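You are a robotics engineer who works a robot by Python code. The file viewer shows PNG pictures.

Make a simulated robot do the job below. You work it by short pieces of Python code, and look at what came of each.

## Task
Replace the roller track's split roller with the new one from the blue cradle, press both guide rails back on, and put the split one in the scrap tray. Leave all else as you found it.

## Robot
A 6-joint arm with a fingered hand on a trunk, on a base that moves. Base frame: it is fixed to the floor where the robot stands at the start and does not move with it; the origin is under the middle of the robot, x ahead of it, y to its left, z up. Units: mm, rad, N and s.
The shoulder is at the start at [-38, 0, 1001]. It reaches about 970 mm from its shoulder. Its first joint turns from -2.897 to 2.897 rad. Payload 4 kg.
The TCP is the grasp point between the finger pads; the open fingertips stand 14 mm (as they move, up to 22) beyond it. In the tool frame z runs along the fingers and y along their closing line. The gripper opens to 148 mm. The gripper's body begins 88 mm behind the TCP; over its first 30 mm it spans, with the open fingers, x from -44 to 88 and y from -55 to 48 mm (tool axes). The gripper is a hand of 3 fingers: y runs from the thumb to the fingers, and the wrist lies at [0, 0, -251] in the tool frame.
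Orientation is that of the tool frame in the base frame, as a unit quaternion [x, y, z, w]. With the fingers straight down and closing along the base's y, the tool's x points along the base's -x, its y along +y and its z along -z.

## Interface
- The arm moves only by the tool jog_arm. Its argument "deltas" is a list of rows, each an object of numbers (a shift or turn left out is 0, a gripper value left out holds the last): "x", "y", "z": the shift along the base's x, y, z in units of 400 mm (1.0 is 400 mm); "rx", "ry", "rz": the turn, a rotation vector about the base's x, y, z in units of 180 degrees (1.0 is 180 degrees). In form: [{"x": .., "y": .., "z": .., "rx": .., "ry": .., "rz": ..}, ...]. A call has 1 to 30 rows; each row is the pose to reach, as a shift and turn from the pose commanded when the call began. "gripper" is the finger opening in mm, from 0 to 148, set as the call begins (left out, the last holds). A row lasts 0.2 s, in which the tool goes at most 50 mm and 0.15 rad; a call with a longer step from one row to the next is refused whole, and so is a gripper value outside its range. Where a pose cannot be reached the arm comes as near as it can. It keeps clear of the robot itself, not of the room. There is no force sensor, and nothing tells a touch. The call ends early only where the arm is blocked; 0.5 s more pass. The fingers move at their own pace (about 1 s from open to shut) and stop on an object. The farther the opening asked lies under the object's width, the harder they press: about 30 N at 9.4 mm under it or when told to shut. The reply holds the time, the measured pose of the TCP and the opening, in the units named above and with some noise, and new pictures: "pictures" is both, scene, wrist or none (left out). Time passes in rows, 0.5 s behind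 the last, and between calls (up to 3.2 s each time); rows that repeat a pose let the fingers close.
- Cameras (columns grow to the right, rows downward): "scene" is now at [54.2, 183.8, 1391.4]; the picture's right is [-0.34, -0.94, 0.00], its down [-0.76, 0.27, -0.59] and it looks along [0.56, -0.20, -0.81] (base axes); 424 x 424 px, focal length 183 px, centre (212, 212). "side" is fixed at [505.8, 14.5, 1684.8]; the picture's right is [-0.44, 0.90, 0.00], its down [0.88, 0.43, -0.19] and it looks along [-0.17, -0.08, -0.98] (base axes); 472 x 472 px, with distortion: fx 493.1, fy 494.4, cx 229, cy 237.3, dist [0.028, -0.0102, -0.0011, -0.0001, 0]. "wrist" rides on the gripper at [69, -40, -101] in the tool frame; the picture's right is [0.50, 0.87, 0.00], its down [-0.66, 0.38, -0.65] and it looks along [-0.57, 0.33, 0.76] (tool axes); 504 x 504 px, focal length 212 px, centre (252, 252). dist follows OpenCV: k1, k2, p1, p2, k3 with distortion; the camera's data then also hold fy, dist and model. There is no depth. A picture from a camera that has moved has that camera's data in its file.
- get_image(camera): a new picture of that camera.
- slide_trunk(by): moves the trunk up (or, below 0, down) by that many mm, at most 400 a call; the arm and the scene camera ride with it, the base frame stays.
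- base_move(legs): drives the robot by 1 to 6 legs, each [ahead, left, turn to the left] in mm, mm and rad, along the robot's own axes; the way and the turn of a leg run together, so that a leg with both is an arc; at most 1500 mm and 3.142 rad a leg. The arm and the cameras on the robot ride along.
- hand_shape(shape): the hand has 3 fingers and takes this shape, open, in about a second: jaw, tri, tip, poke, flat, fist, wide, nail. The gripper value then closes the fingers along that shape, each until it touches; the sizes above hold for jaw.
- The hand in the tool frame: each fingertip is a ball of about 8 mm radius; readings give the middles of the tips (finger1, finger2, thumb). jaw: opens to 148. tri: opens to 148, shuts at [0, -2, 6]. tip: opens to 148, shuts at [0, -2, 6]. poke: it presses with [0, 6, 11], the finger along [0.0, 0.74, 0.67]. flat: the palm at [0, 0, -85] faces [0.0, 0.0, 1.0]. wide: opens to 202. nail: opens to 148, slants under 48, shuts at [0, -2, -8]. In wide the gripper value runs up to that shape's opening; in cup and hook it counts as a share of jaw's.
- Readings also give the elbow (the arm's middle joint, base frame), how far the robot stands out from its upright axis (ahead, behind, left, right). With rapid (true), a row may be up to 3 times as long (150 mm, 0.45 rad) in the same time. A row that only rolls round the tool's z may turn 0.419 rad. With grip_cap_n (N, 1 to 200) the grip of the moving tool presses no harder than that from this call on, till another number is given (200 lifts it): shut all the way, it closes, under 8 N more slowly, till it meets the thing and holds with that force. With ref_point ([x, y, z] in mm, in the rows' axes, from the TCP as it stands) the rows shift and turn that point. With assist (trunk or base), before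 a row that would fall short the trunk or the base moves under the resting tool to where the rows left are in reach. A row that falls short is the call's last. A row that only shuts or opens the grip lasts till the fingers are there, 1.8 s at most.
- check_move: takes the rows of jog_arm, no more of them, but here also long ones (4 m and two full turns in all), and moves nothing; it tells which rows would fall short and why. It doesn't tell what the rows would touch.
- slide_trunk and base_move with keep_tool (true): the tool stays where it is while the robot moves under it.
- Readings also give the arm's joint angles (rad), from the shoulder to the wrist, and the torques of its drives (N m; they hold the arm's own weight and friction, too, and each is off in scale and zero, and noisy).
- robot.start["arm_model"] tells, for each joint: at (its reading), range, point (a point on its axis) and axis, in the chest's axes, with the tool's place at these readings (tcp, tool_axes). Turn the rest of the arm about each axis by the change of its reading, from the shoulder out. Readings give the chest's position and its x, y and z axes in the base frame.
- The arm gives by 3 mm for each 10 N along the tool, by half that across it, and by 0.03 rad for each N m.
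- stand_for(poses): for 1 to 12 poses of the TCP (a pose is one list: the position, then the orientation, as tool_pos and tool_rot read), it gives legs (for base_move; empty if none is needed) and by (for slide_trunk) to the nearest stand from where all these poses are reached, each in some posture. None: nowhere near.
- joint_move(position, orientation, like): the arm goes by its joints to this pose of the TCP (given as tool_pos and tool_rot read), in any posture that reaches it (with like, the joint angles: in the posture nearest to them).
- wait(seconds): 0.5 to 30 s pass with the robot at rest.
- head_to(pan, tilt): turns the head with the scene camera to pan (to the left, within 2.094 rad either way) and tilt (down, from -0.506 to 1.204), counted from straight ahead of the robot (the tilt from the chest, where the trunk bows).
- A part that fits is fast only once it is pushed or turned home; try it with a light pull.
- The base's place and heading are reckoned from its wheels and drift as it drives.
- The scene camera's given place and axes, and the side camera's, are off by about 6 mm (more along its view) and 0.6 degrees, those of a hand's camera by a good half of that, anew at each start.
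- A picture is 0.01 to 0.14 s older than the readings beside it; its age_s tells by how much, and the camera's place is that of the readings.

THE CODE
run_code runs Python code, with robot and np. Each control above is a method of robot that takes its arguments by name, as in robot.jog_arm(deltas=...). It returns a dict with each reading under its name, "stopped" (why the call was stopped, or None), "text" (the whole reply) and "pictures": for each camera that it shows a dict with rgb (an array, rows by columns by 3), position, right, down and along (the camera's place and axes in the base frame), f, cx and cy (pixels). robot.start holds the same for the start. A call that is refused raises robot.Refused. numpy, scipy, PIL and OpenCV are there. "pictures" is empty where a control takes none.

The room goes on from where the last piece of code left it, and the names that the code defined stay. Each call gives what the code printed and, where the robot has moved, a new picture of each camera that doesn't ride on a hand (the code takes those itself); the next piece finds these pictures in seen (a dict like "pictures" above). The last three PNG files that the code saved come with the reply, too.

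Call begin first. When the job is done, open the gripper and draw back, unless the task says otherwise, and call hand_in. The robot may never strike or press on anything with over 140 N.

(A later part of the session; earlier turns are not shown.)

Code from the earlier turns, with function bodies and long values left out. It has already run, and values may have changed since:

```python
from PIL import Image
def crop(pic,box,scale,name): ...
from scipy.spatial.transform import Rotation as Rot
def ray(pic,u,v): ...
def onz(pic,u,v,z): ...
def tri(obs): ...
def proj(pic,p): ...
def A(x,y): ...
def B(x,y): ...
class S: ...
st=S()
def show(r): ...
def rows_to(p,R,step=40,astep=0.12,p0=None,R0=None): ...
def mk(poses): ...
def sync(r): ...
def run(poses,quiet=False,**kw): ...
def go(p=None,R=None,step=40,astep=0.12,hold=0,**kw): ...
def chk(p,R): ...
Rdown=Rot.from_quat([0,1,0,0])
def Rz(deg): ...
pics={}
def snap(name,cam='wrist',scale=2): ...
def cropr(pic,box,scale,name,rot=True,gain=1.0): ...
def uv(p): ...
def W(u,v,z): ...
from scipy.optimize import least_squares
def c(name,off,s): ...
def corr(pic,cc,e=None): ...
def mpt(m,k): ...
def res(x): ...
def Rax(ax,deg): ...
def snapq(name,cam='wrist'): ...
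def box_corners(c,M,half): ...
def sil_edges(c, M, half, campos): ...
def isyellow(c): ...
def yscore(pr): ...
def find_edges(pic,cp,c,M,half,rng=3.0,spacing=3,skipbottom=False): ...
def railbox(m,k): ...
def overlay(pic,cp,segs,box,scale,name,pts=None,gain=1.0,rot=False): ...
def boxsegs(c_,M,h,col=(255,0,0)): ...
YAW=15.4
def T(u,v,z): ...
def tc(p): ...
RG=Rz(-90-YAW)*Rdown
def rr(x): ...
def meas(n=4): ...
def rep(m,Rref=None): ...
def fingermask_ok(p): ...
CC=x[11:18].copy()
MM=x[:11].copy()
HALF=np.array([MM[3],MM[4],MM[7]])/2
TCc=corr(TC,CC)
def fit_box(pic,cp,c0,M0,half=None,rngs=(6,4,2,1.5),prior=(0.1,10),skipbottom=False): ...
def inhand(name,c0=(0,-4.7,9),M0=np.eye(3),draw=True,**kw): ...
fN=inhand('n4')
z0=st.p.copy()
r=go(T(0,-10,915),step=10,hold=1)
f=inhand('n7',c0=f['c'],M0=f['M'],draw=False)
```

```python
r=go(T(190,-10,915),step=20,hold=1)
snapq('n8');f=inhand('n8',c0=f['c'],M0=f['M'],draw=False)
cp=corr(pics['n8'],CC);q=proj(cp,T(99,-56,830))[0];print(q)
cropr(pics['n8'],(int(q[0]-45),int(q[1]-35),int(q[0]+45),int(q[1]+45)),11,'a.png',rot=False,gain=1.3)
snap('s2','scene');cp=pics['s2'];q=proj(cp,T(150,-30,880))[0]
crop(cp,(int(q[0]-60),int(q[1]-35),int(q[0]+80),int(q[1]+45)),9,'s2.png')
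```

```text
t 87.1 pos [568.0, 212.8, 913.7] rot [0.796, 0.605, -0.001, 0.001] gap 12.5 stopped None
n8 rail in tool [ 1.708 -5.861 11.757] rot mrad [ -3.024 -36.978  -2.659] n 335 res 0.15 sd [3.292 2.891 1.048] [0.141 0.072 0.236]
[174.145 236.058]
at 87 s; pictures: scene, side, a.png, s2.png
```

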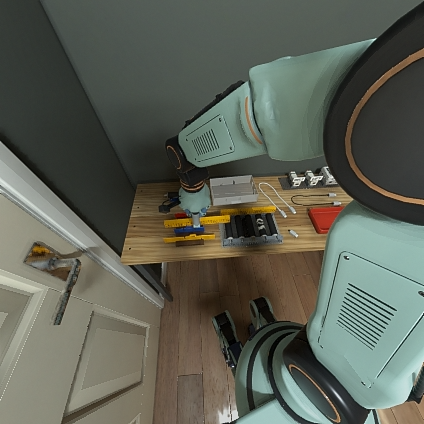

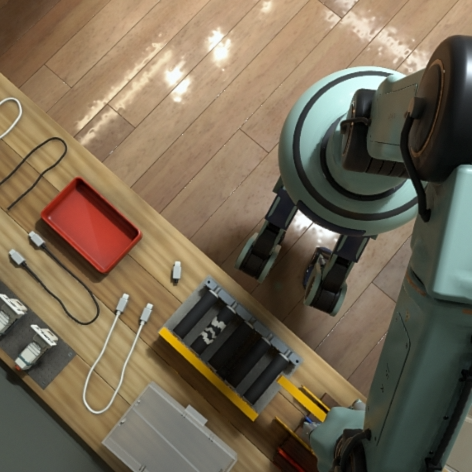

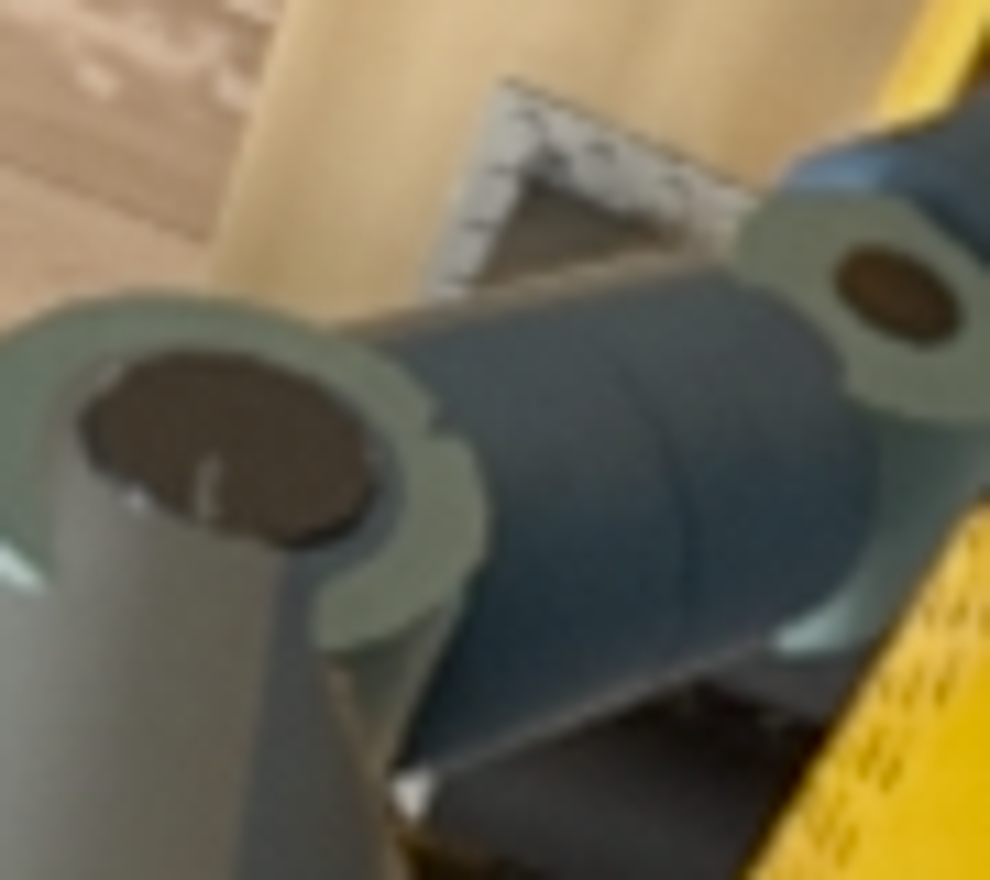

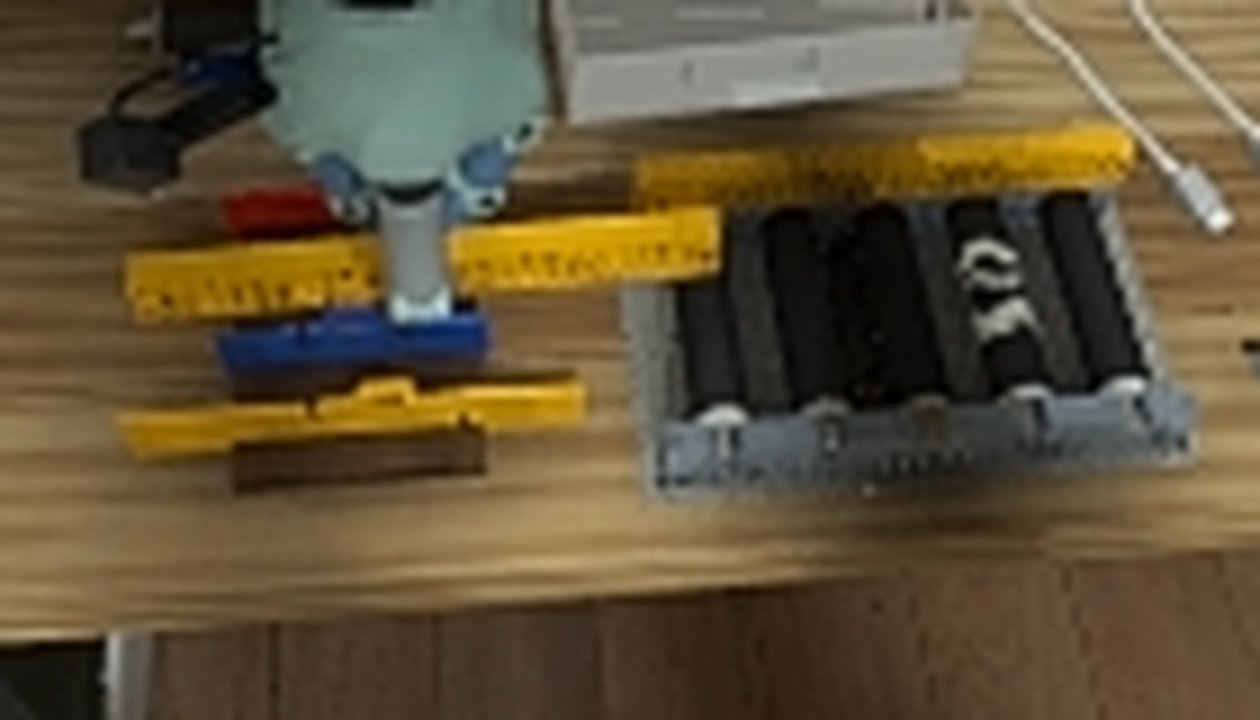

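```python
def cpn(n): return corr(pics[n],CC)
# wall corner: vertical line seen from w5,w6,w7
A_=[];b_=[]
for n,px in [('w5',(884,645)),('w5',(1006,808)),('w6',(868,712)),('w6',(1006,933)),('w7',(880,630)),('w7',(1006,788))]:
    o,d=ray(cpn(n),px[0]/2,px[1]/2);o=tc(o);d=uv(d);print(n,'at v=297:',o+d*(297-o[1])/d[1])
for nm,ob in [('axle R',[('w5',574,484),('w6',424,482),('w7',410,425)]),('axle L',[('w5',705,489),('w6',610,488),('w7',632,434)]),('yel L',[('w6',645,219),('w7',698,17)]),('red L',[('w5',695,379),('w6',549,310),('w7',565,166)]),('cradleFL',[('w5',683,458),('w6',579,443),('w7',596,379)]),('cradleFR',[('w5',599,456),('w6',458,439),('w7',450,374)])]:
    p,e=tri([(cpn(n),x_/2,y_/2) for n,x_,y_ in ob]);print(nm,tc(p),e)
for nm,px in [('mid',(245,473)),('dist',(377,438))]:
    o,d=ray(TCc,px[0]/2,px[1]/2);print(nm,o+d*(9-o[0])/d[0])
```

```text
w5 at v=297: [497.55  297.    911.543]
w5 at v=297: [ 496.83   297.    1039.159]
w6 at v=297: [499.175 297.    913.012]
w6 at v=297: [ 497.951  297.    1015.512]
w7 at v=297: [499.475 297.    868.314]
w7 at v=297: [501.889 297.    955.046]
axle R [206.214 183.414 814.417] [0.342 0.735 1.   ]
axle L [328.38  185.626 817.714] [0.686 0.526 1.178]
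yel L [311.128  35.945 841.246] [0.307 0.307]
red L [277.334  69.794 837.063] [0.777 0.447 1.097]
cradleFL [307.438 162.393 800.168] [1.392 0.439 1.784]
cradleFR [228.624 160.051 800.607] [1.38  0.163 1.235]
mid [  9.    -59.131 -40.821]
dist [  9.    -40.236 -13.666]
at 87 s; pictures: none, as the robot has not moved
```

```python
RV=Rz(-YAW)*Rdown
ps=rows_to(T(340,80,915),Rz(-45-YAW)*Rdown,step=25,astep=0.12)
ps+=rows_to(T(405,115,900),RV,step=20,astep=0.12,p0=ps[-1][0],R0=ps[-1][1])
ps+=rows_to(T(410,115,836),RV,step=15,p0=ps[-1][0],R0=ps[-1][1])
r=run(ps)
print(r['fingertips'],r['joint torques'])
snapq('n9');f=inhand('n9',c0=f['c'],M0=f['M'],rngs=(8,6,4,2,1.5))
```

```text
t 91.3 pos [748.8, 391.0, 834.6] rot [0.135, 0.991, -0.001, 0.0] gap 12.1 stopped None
[[6.1, 5.9, 3.3], [-3.4, 5.5, 4.9], [0.0, -17.8, 5.6]] [-2.37, -25.29, 0.23, -6.98, 0.03, 0.09, 0.07]
n9 rail in tool [ 8.841  5.08  40.875] rot mrad [  -5.392  291.451 -132.863] n 277 res 0.34 sd [42.248  5.148  5.614] [1.483 1.435 4.8  ]
at 91 s; pictures: scene, side, n9.png
```

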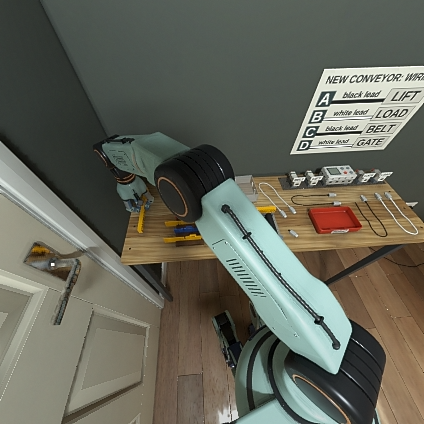

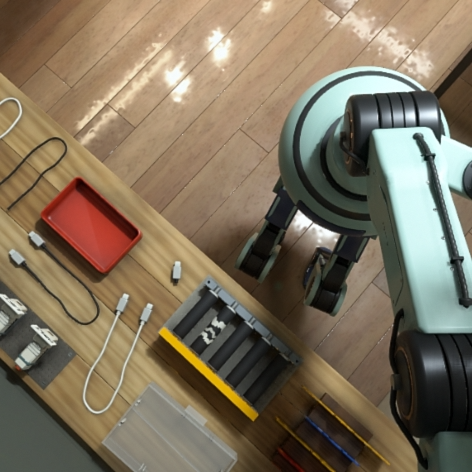

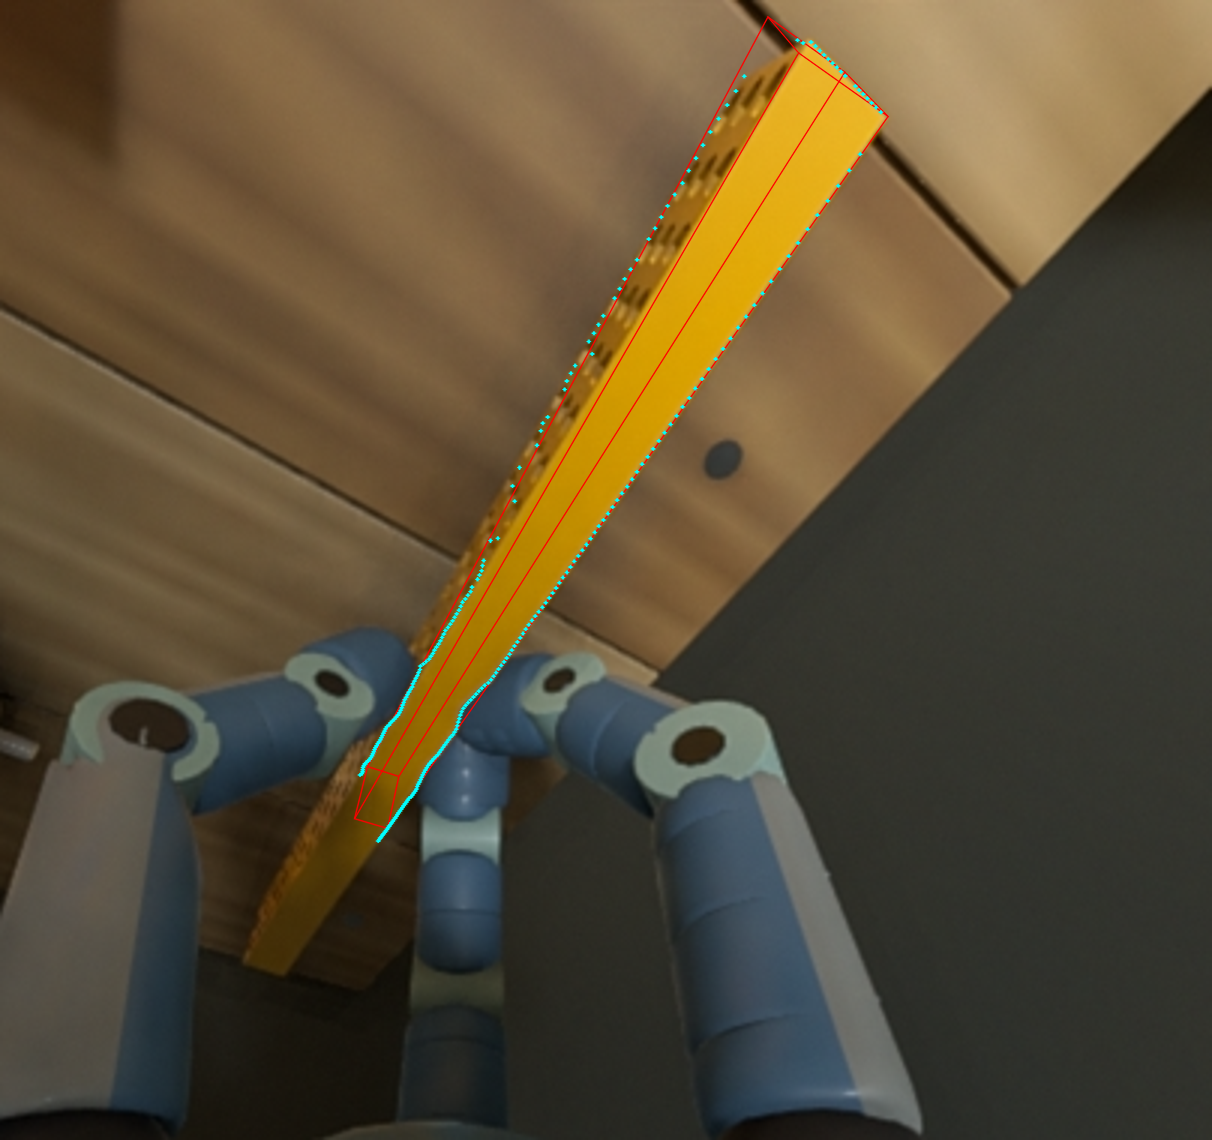

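```python
def lower_until(zs,thr=1.5,j=1,base=None,step=3):
    log=[]
    for z in zs:
        p=st.p.copy();p[2]=z
        r=go(p,step=step,quiet=True); t=np.array(r['joint torques'])
        print('cmd z %.1f'%z,'meas',tc(r['tool_pos']),'tau',t[[0,1,3,4,5,6]],'tips z',[q[2] for q in r['fingertips']])
        if base is None: base=t[j]
        if t[j]-base>thr or r['stopped']: break
    return r
r=lower_until([828,825,823,821.5,820,818.5,817],thr=2.0)
snap('n10')
```

```text
cmd z 828.0 meas [409.227 114.229 828.1  ] tau [ -2.09 -22.92  -6.19  -0.05   0.2    0.07] tips z [3.3, 4.9, 5.6]
cmd z 825.0 meas [408.659 114.8   828.   ] tau [ -1.9  -19.99  -4.88  -0.1    0.24   0.1 ] tips z [1.8, 4.9, 5.3]
at 93 s; pictures: scene, side, n10.png
```

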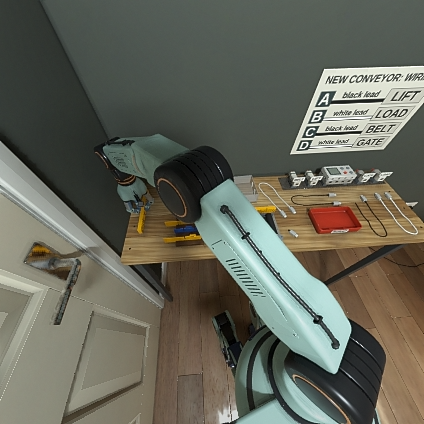

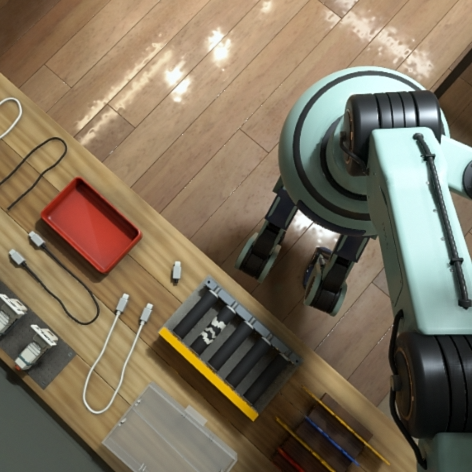

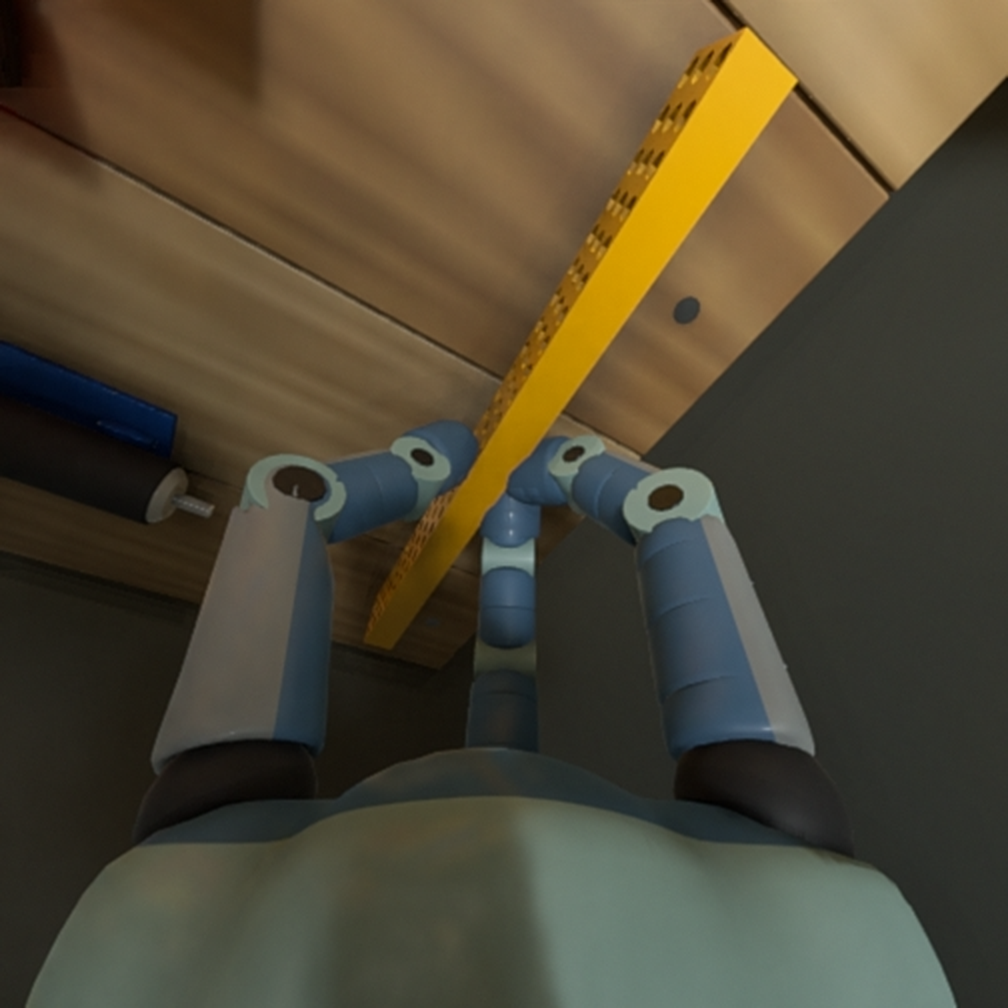

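```python
def blob(pic,u,v,rad=8,dark=True):
    g=pic['rgb'].astype(float)[...,0];y0,x0=int(v)-rad,int(u)-rad
    w=g[y0:y0+2*rad+1,x0:x0+2*rad+1];bg=np.median(np.r_[w[0],w[-1],w[:,0],w[:,-1]]);d=(bg-w) if dark else (w-bg);d=np.clip(d-0.4*d.max(),0,None)
    Y,X=np.mgrid[:w.shape[0],:w.shape[1]];return x0+.5+(d*X).sum()/d.sum(),y0+.5+(d*Y).sum()/d.sum()
ob=[('n10',343,155),('n9',100+723/3,459/3),('w6',438,121.5),('w7',491,47.5),('w5',448,167)]
ob=[(n,*blob(pics[n],u,v,10 if n[0]=='n' else 7)) for n,u,v in ob];print(ob)
p,e=tri([(cpn(n),u,v) for n,u,v in ob]);print('screw',tc(p),e)
for n in ('n9','n10'): print(n,tc(cpn(n)['position']))
# hand-picked top corners of the rail in n10
pts={(1,-1,-1):(745,27),(1,1,-1):(797,81),(-1,-1,-1):(363,641),(-1,1,-1):(391,650),(1,-1,1):(699,52)}
def ff(y): 
    M=Rot.from_rotvec(y[:3]).as_matrix()
    return np.concatenate([proj(TCc,y[3:]+M@(np.array(k)*HALF))[0]-np.array(v)/2 for k,v in pts.items()])
s=least_squares(ff,[0,0,0,0,-6,10]);print(s.x,s.fun)
cropr(pics['n10'],(300,0,420,120),8,'a.png',rot=False,gain=1.5)
cropr(pics['n10'],(160,230,260,340),9,'b.png',rot=False,gain=1.8)
```

```text
[('n10', np.float64(343.128233746562), np.float64(155.53762905090286)), ('n9', np.float64(340.7866420092895), np.float64(153.5408567004989)), ('w6', np.float64(437.7368974751339), np.float64(121.87892119357306)), ('w7', np.float64(490.9144378698225), np.float64(48.09562130177515)), ('w5', np.float64(448.1735490164201), np.float64(167.33222240286133))]
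screw [432.601  48.776 804.029] [0.677 1.014 0.717 0.457 0.333]
n9 [367.764  41.165 937.469]
n10 [369.178  42.531 931.057]
[-0.035 -0.004 -0.016  0.872 -5.568 10.267] [-0.067 -0.195  0.51  -0.018  0.015  0.015 -0.031 -0.253 -0.518  0.376]
at 93 s; pictures: a.png, b.png
```

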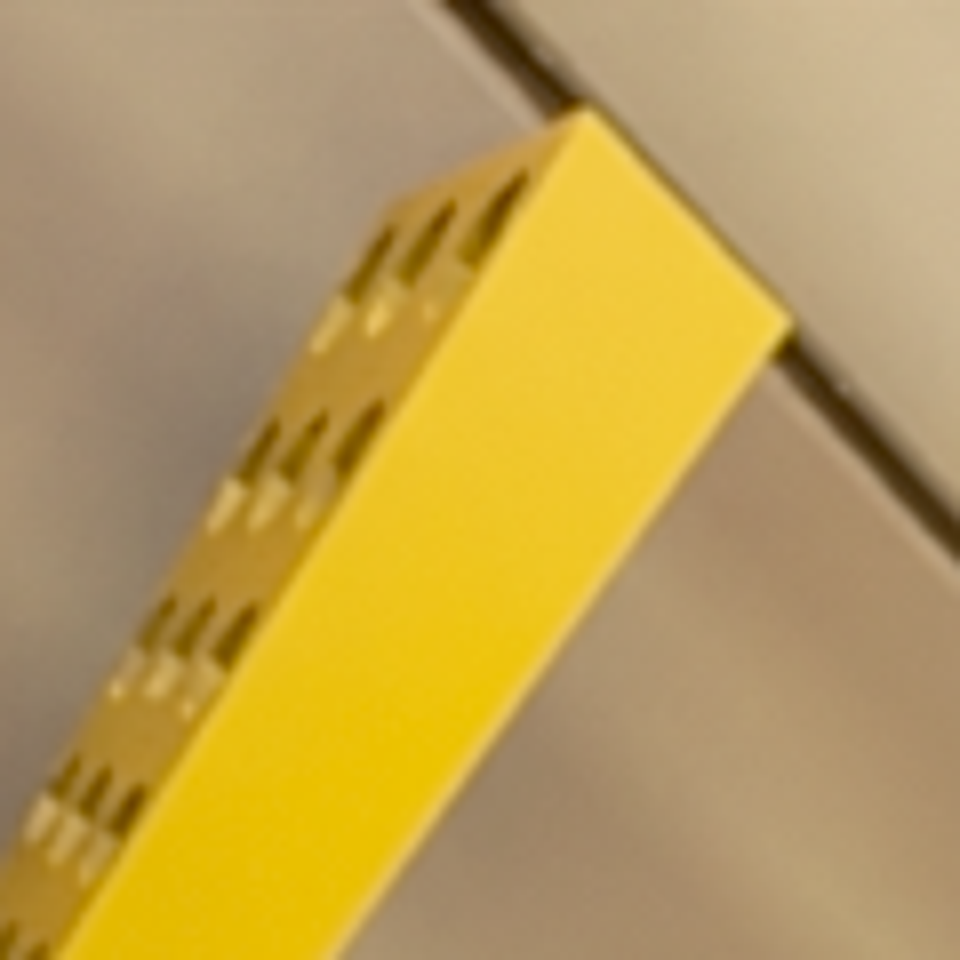

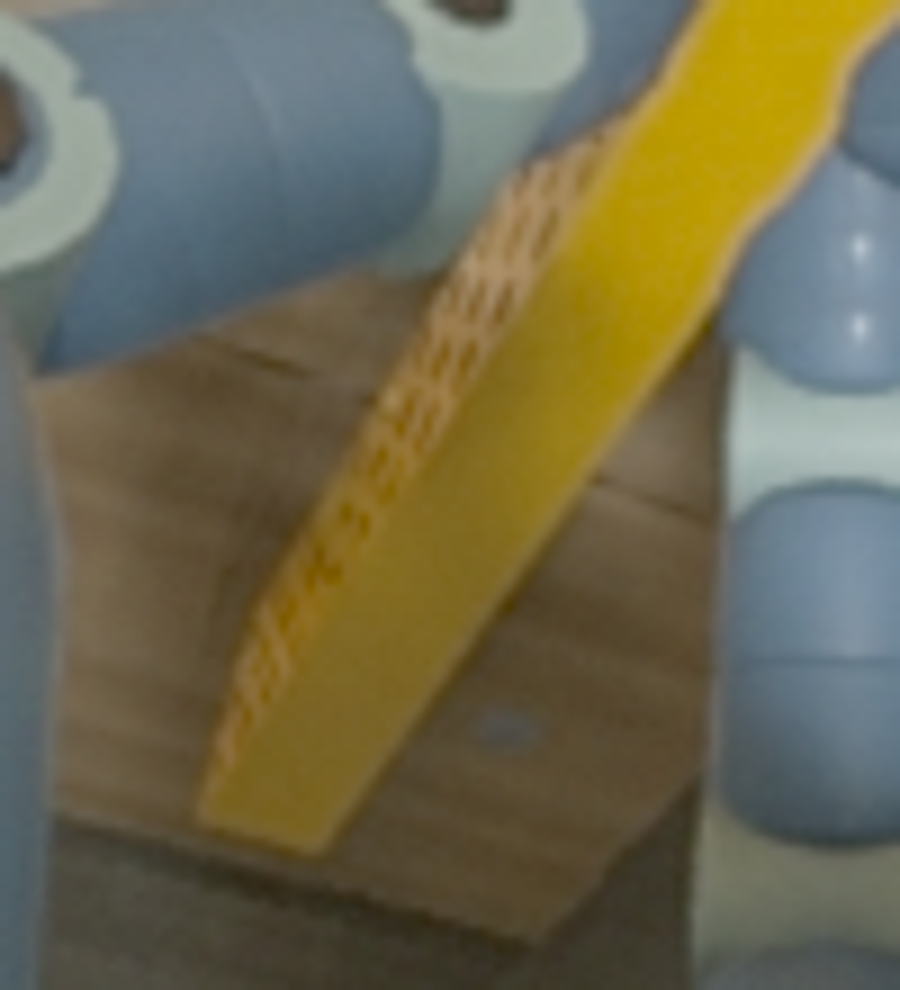

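```python
p=st.p.copy();p[2]=828.0
r=go(p,quiet=True);print(r['joint torques'])
r=go(gripper=27,hold=5);print(r['fingertips'],r['joint torques'])
snap('n11')
```

```text
[-2.18, -23.86, 0.37, -6.37, 0.01, 0.21, 0.05]
t 95.3 pos [748.4, 392.6, 826.8] rot [0.135, 0.991, -0.001, 0.0] gap 27.9 stopped None
[[17.7, 11.4, 6.1], [-17.9, 11.6, 6.3], [-0.2, -21.1, 5.9]] [-2.42, -24.83, 0.26, -7.25, 0.03, 0.16, 0.05]
at 95 s; pictures: scene, side, n11.png
```

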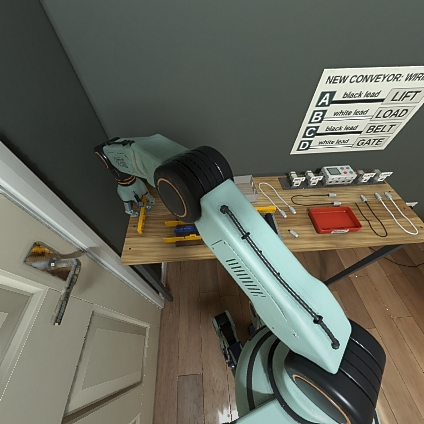

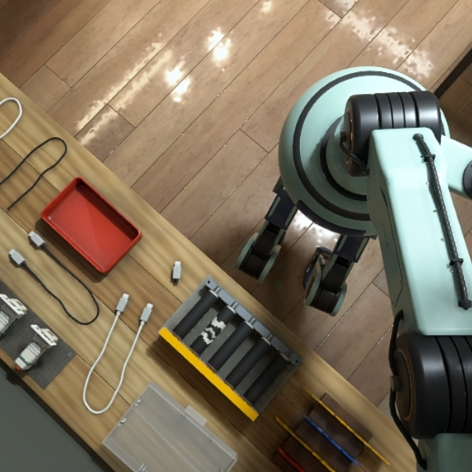

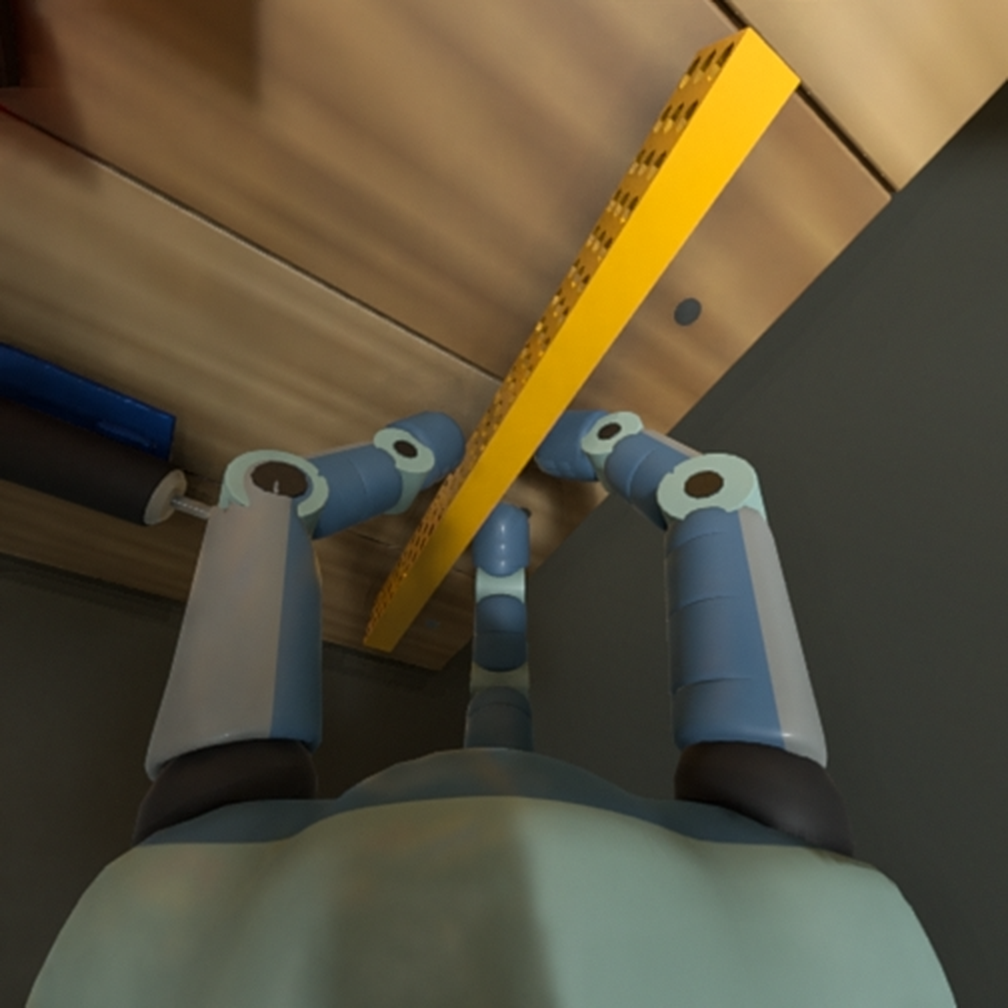

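```python
r=go(gripper=45,hold=4,quiet=True)
snapq('n12')
d=np.abs(pics['n12']['rgb'][:150].astype(float)-pics['n11']['rgb'][:150]).mean();print('diff',d)
NPARK=dict(p=st.p.copy(),R=st.R)
Image.fromarray(np.hstack([pics['n11']['rgb'],pics['n12']['rgb']])).resize((1512,756),Image.LANCZOS).save('a.png')
if d<5:
    r=go(st.p+[0,0,25],step=6,quiet=True)
    r=go(st.p+[0,0,55],step=20)
    snap('n13')
```

```text
diff 10.957830687830688
at 97 s; pictures: scene, side, a.png
```

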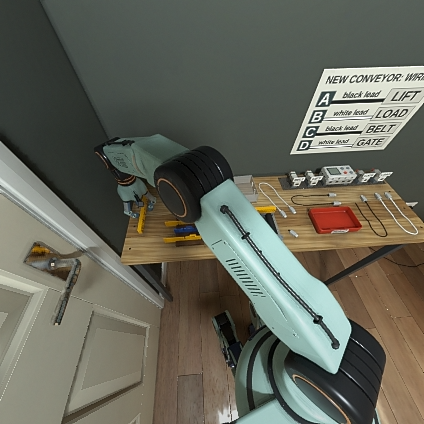

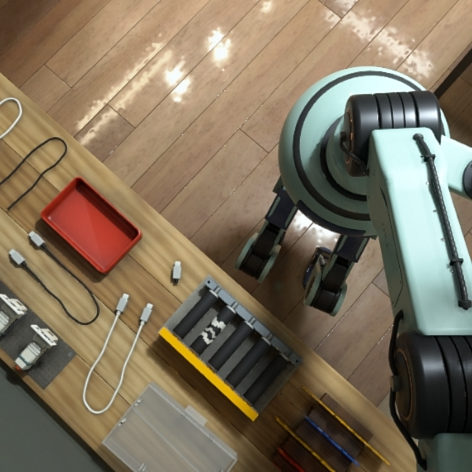

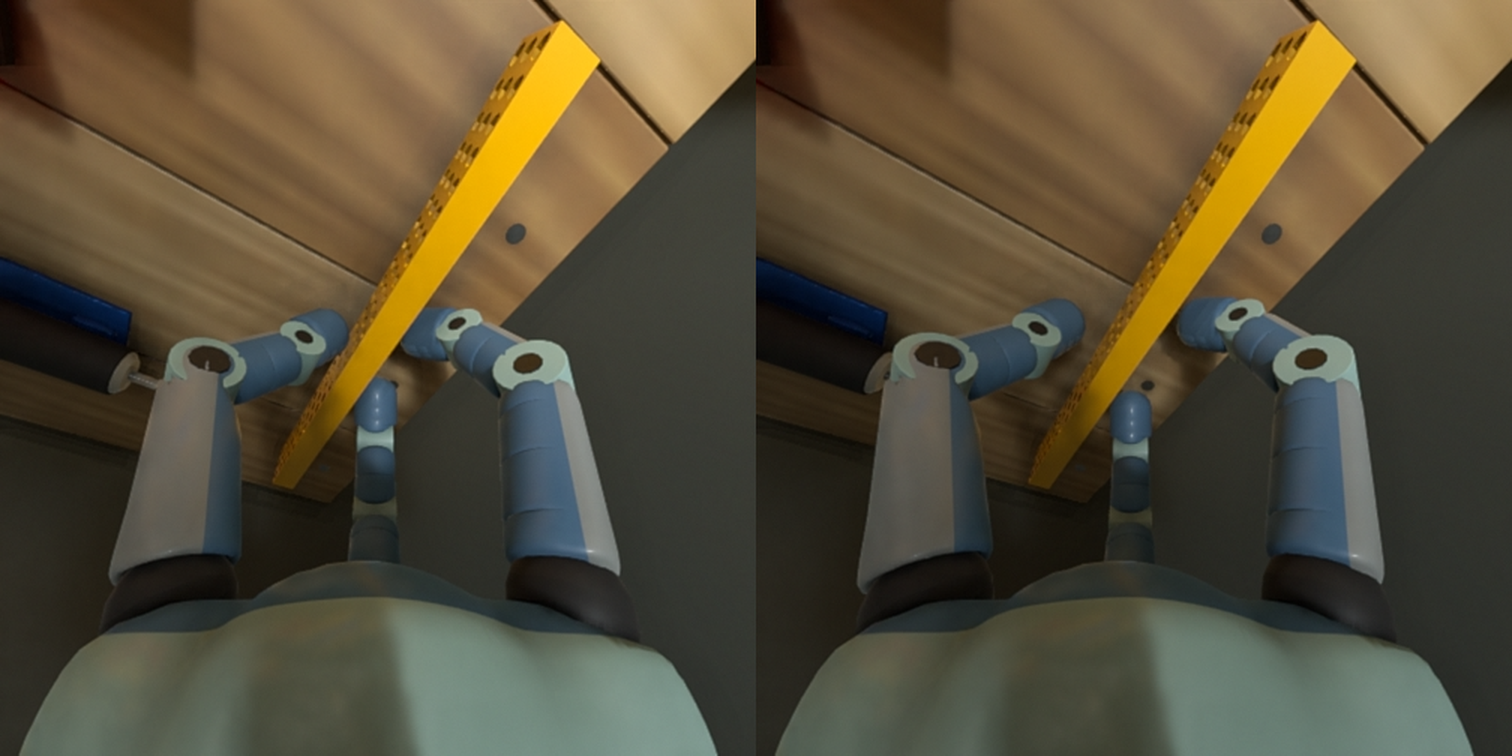

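```python
r=go(st.p+[0,0,25],step=6,quiet=True)
r=go(st.p+[0,0,60],step=20)
snapq('n13')
r=go(T(200,20,915),Rz(-30-YAW)*Rdown,gripper=148,quiet=True)
r=go(T(0,-95,880),Rz(-30-YAW)*Rdown,hold=2)
snap('p1')
cropr(pics['p1'],(115,170,390,320),5,'a.png',gain=1.3)
```

```text
t 99.3 pos [747.6, 392.0, 913.3] rot [0.135, 0.991, 0.0, 0.0] gap 45.8 stopped None
t 102.8 pos [435.9, 51.6, 880.5] rot [0.384, 0.923, 0.0, 0.002] gap 147.1 stopped None
at 103 s; pictures: scene, side, p1.png, a.png
```

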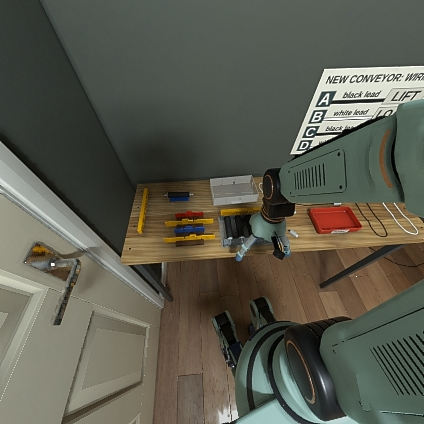

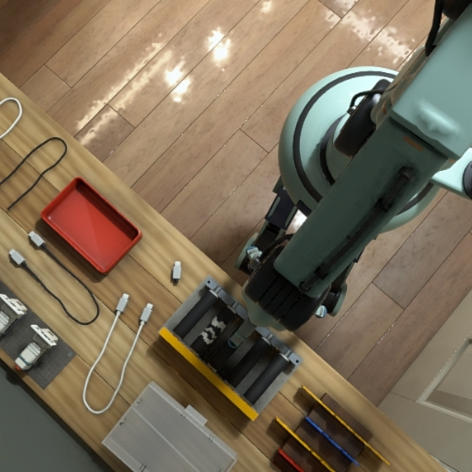

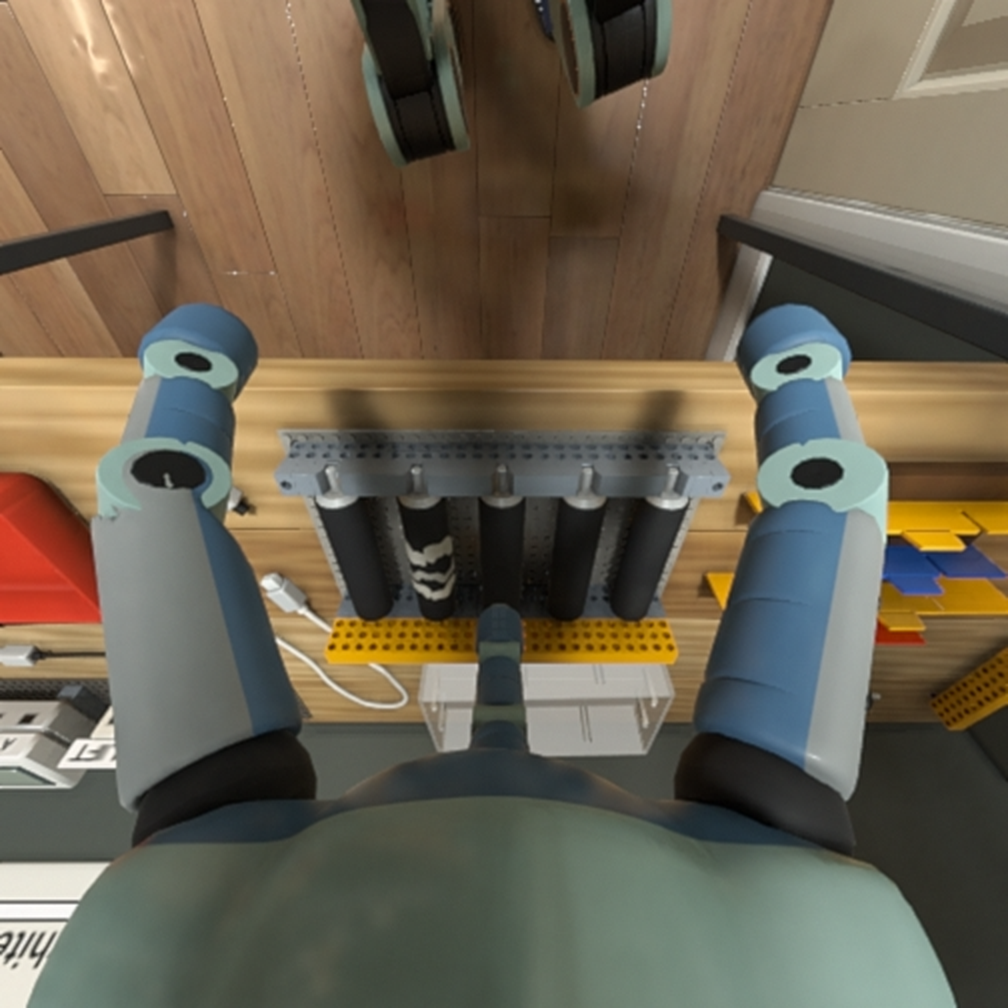

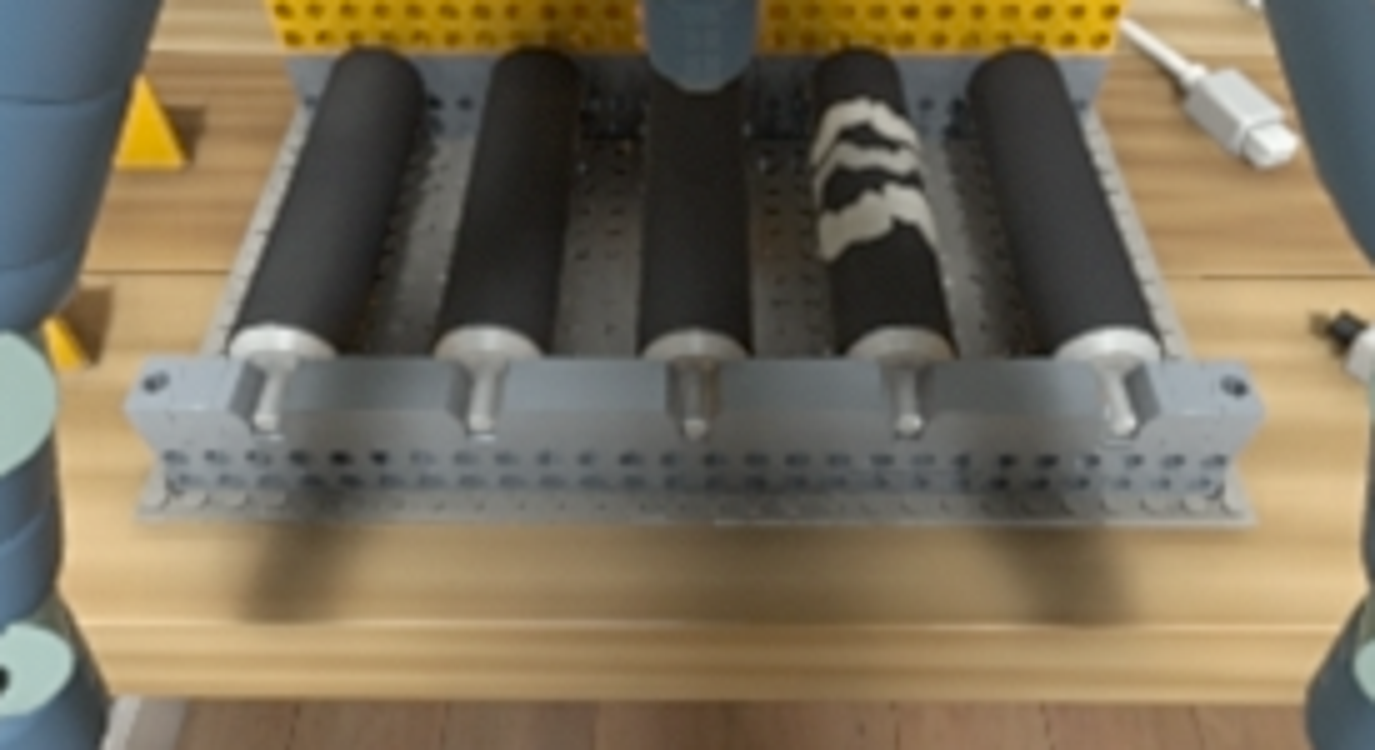

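```python
r=go(T(85,-85,856),Rz(-30-YAW)*Rdown,hold=2)
snapq('p2');q=proj(cpn('p2'),T(96,-56,829))[0]
cropr(pics['p2'],(int(q[0]-50),int(q[1]-35),int(q[0]+30),int(q[1]+25)),14,'a.png',gain=1.2)
cropr(pics['p1'],(130,225,180,260),16,'b.png',gain=1.2)
```

```text
t 103.9 pos [468.9, 130.7, 854.9] rot [0.384, 0.923, -0.002, 0.0] gap 147.1 stopped None
at 104 s; pictures: scene, side, a.png, b.png
```

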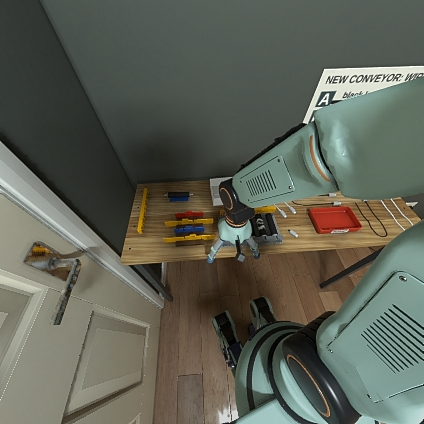

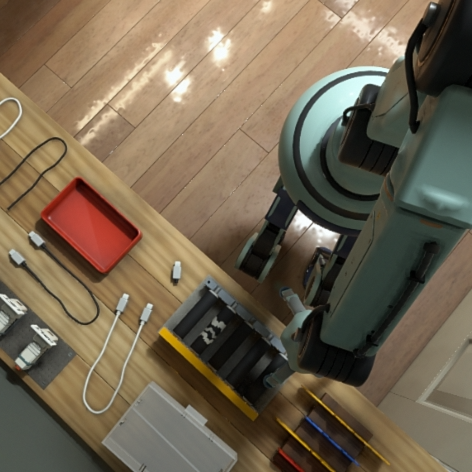

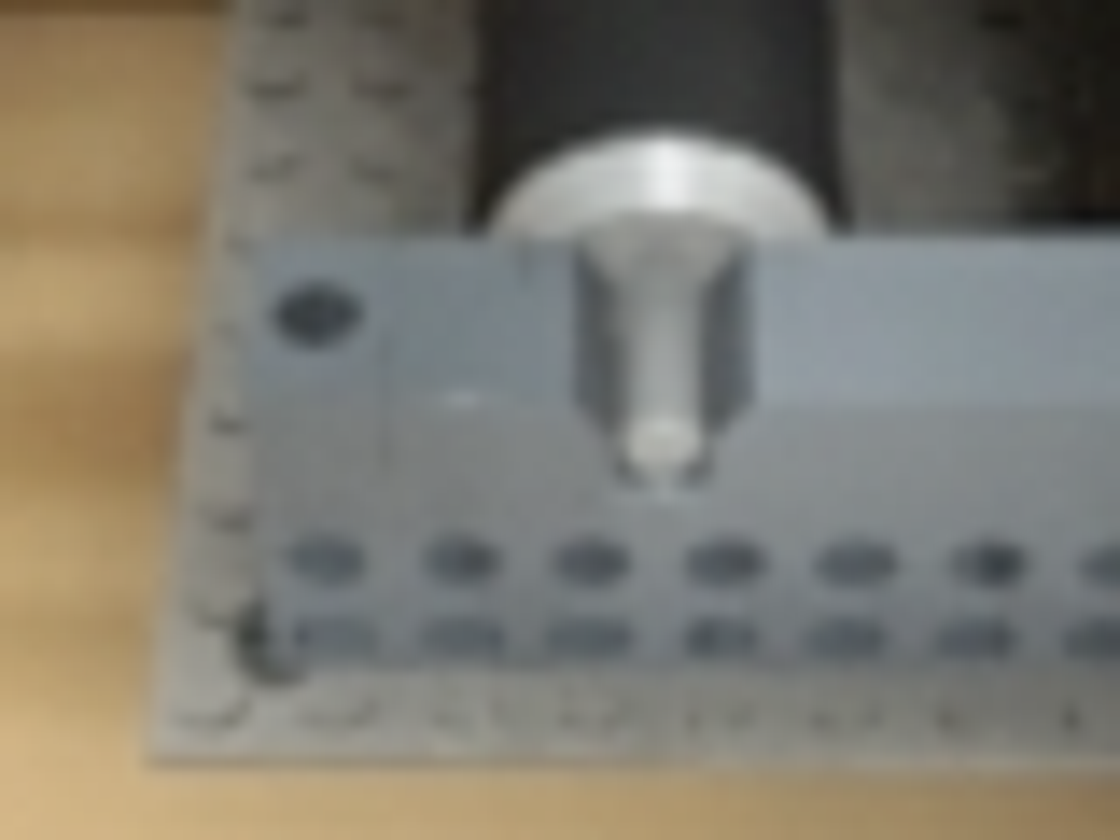

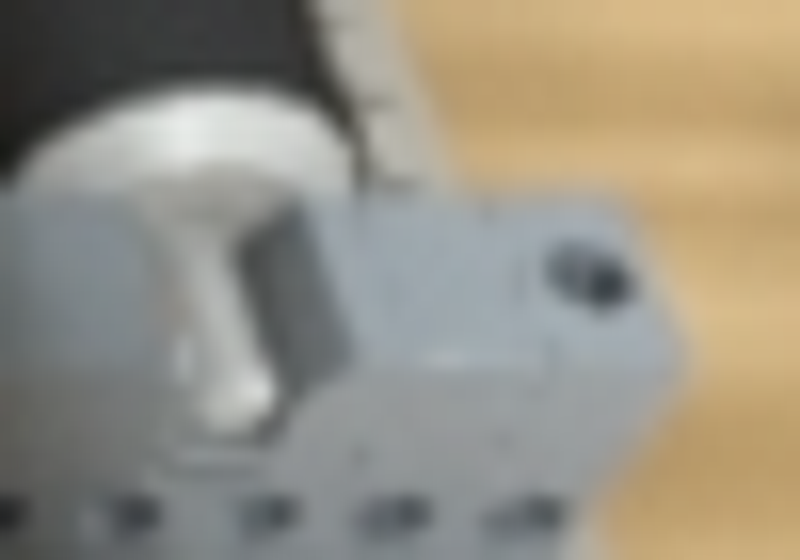

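```python
r=go(T(85,-95,900),Rz(-30-YAW)*Rdown,quiet=True)
r=go(T(380,-95,900),Rz(-30-YAW)*Rdown,gripper=90,quiet=True)
r=go(T(385,-70,850),Rz(-30-YAW)*Rdown,hold=2)
snap('p3');q=proj(cpn('p3'),T(404,11,806))[0]
cropr(pics['p3'],(int(q[0]-35),int(q[1]-20),int(q[0]+35),int(q[1]+45)),14,'a.png',gain=1.3)
```

```text
t 108.0 pos [563.5, 418.0, 849.9] rot [0.384, 0.923, -0.002, 0.0] gap 89.1 stopped None
at 108 s; pictures: scene, side, p3.png, a.png
```

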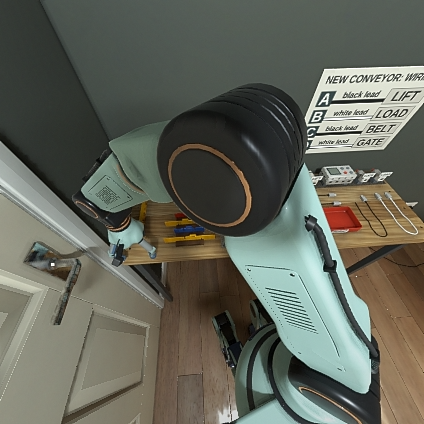

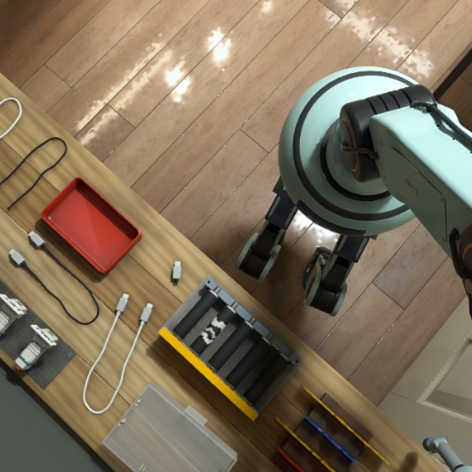

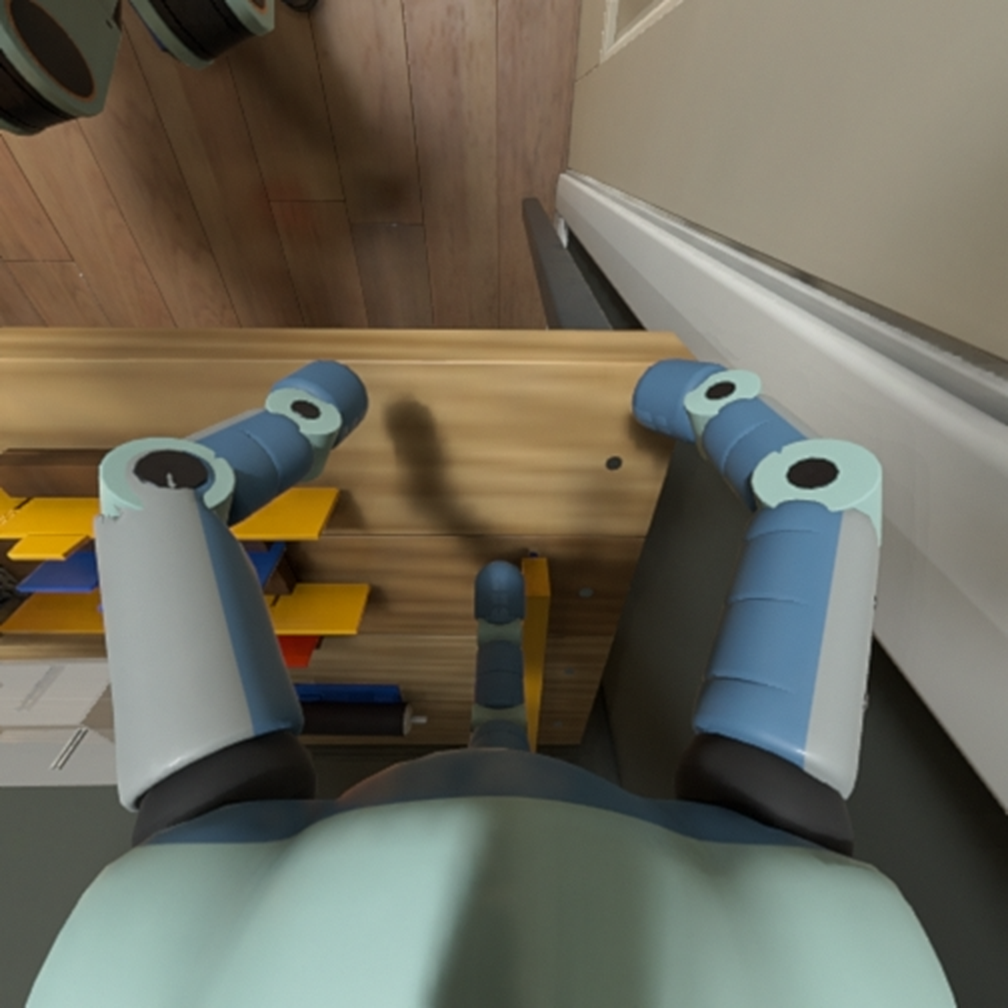

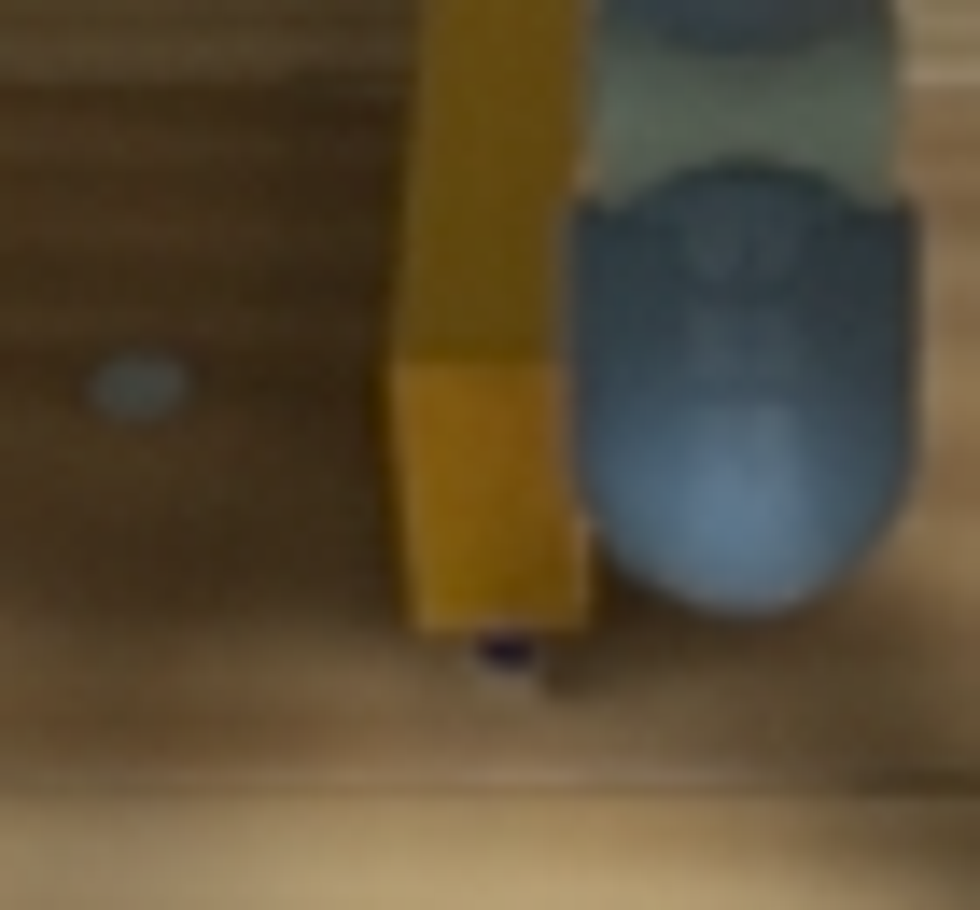

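```python
r=go(T(370,-70,915),Rz(-30-YAW)*Rdown,quiet=True,gripper=45)
r=go(T(0,61,915),RG,quiet=True)
r=go(T(0,61,875),RG,step=15,hold=2)
snapq('f1')
def prior_in_tool(cw,Mw,r=None):
    r=st.last if r is None else r
    Rt=Rot.from_quat(r['tool_rot']).as_matrix();return Rt.T@(cw-np.array(r['tool_pos'])),Rt.T@Mw
cF,_,_=railbox(MM,'F');c0,_=prior_in_tool(cF,np.eye(3));print(c0)
f=inhand('f1',c0=c0)
```

```text
t 112.4 pos [587.3, 9.6, 873.4] rot [0.795, 0.607, -0.001, -0.001] gap 44.4 stopped None
[ 2.621 -4.86  32.445]
f1 rail in tool [ 2.417 -6.076 31.779] rot mrad [-18.015   0.778   2.91 ] n 311 res 0.12 sd [3.463 3.608 0.959] [0.144 0.088 0.32 ]
at 112 s; pictures: scene, side, f1.png
```

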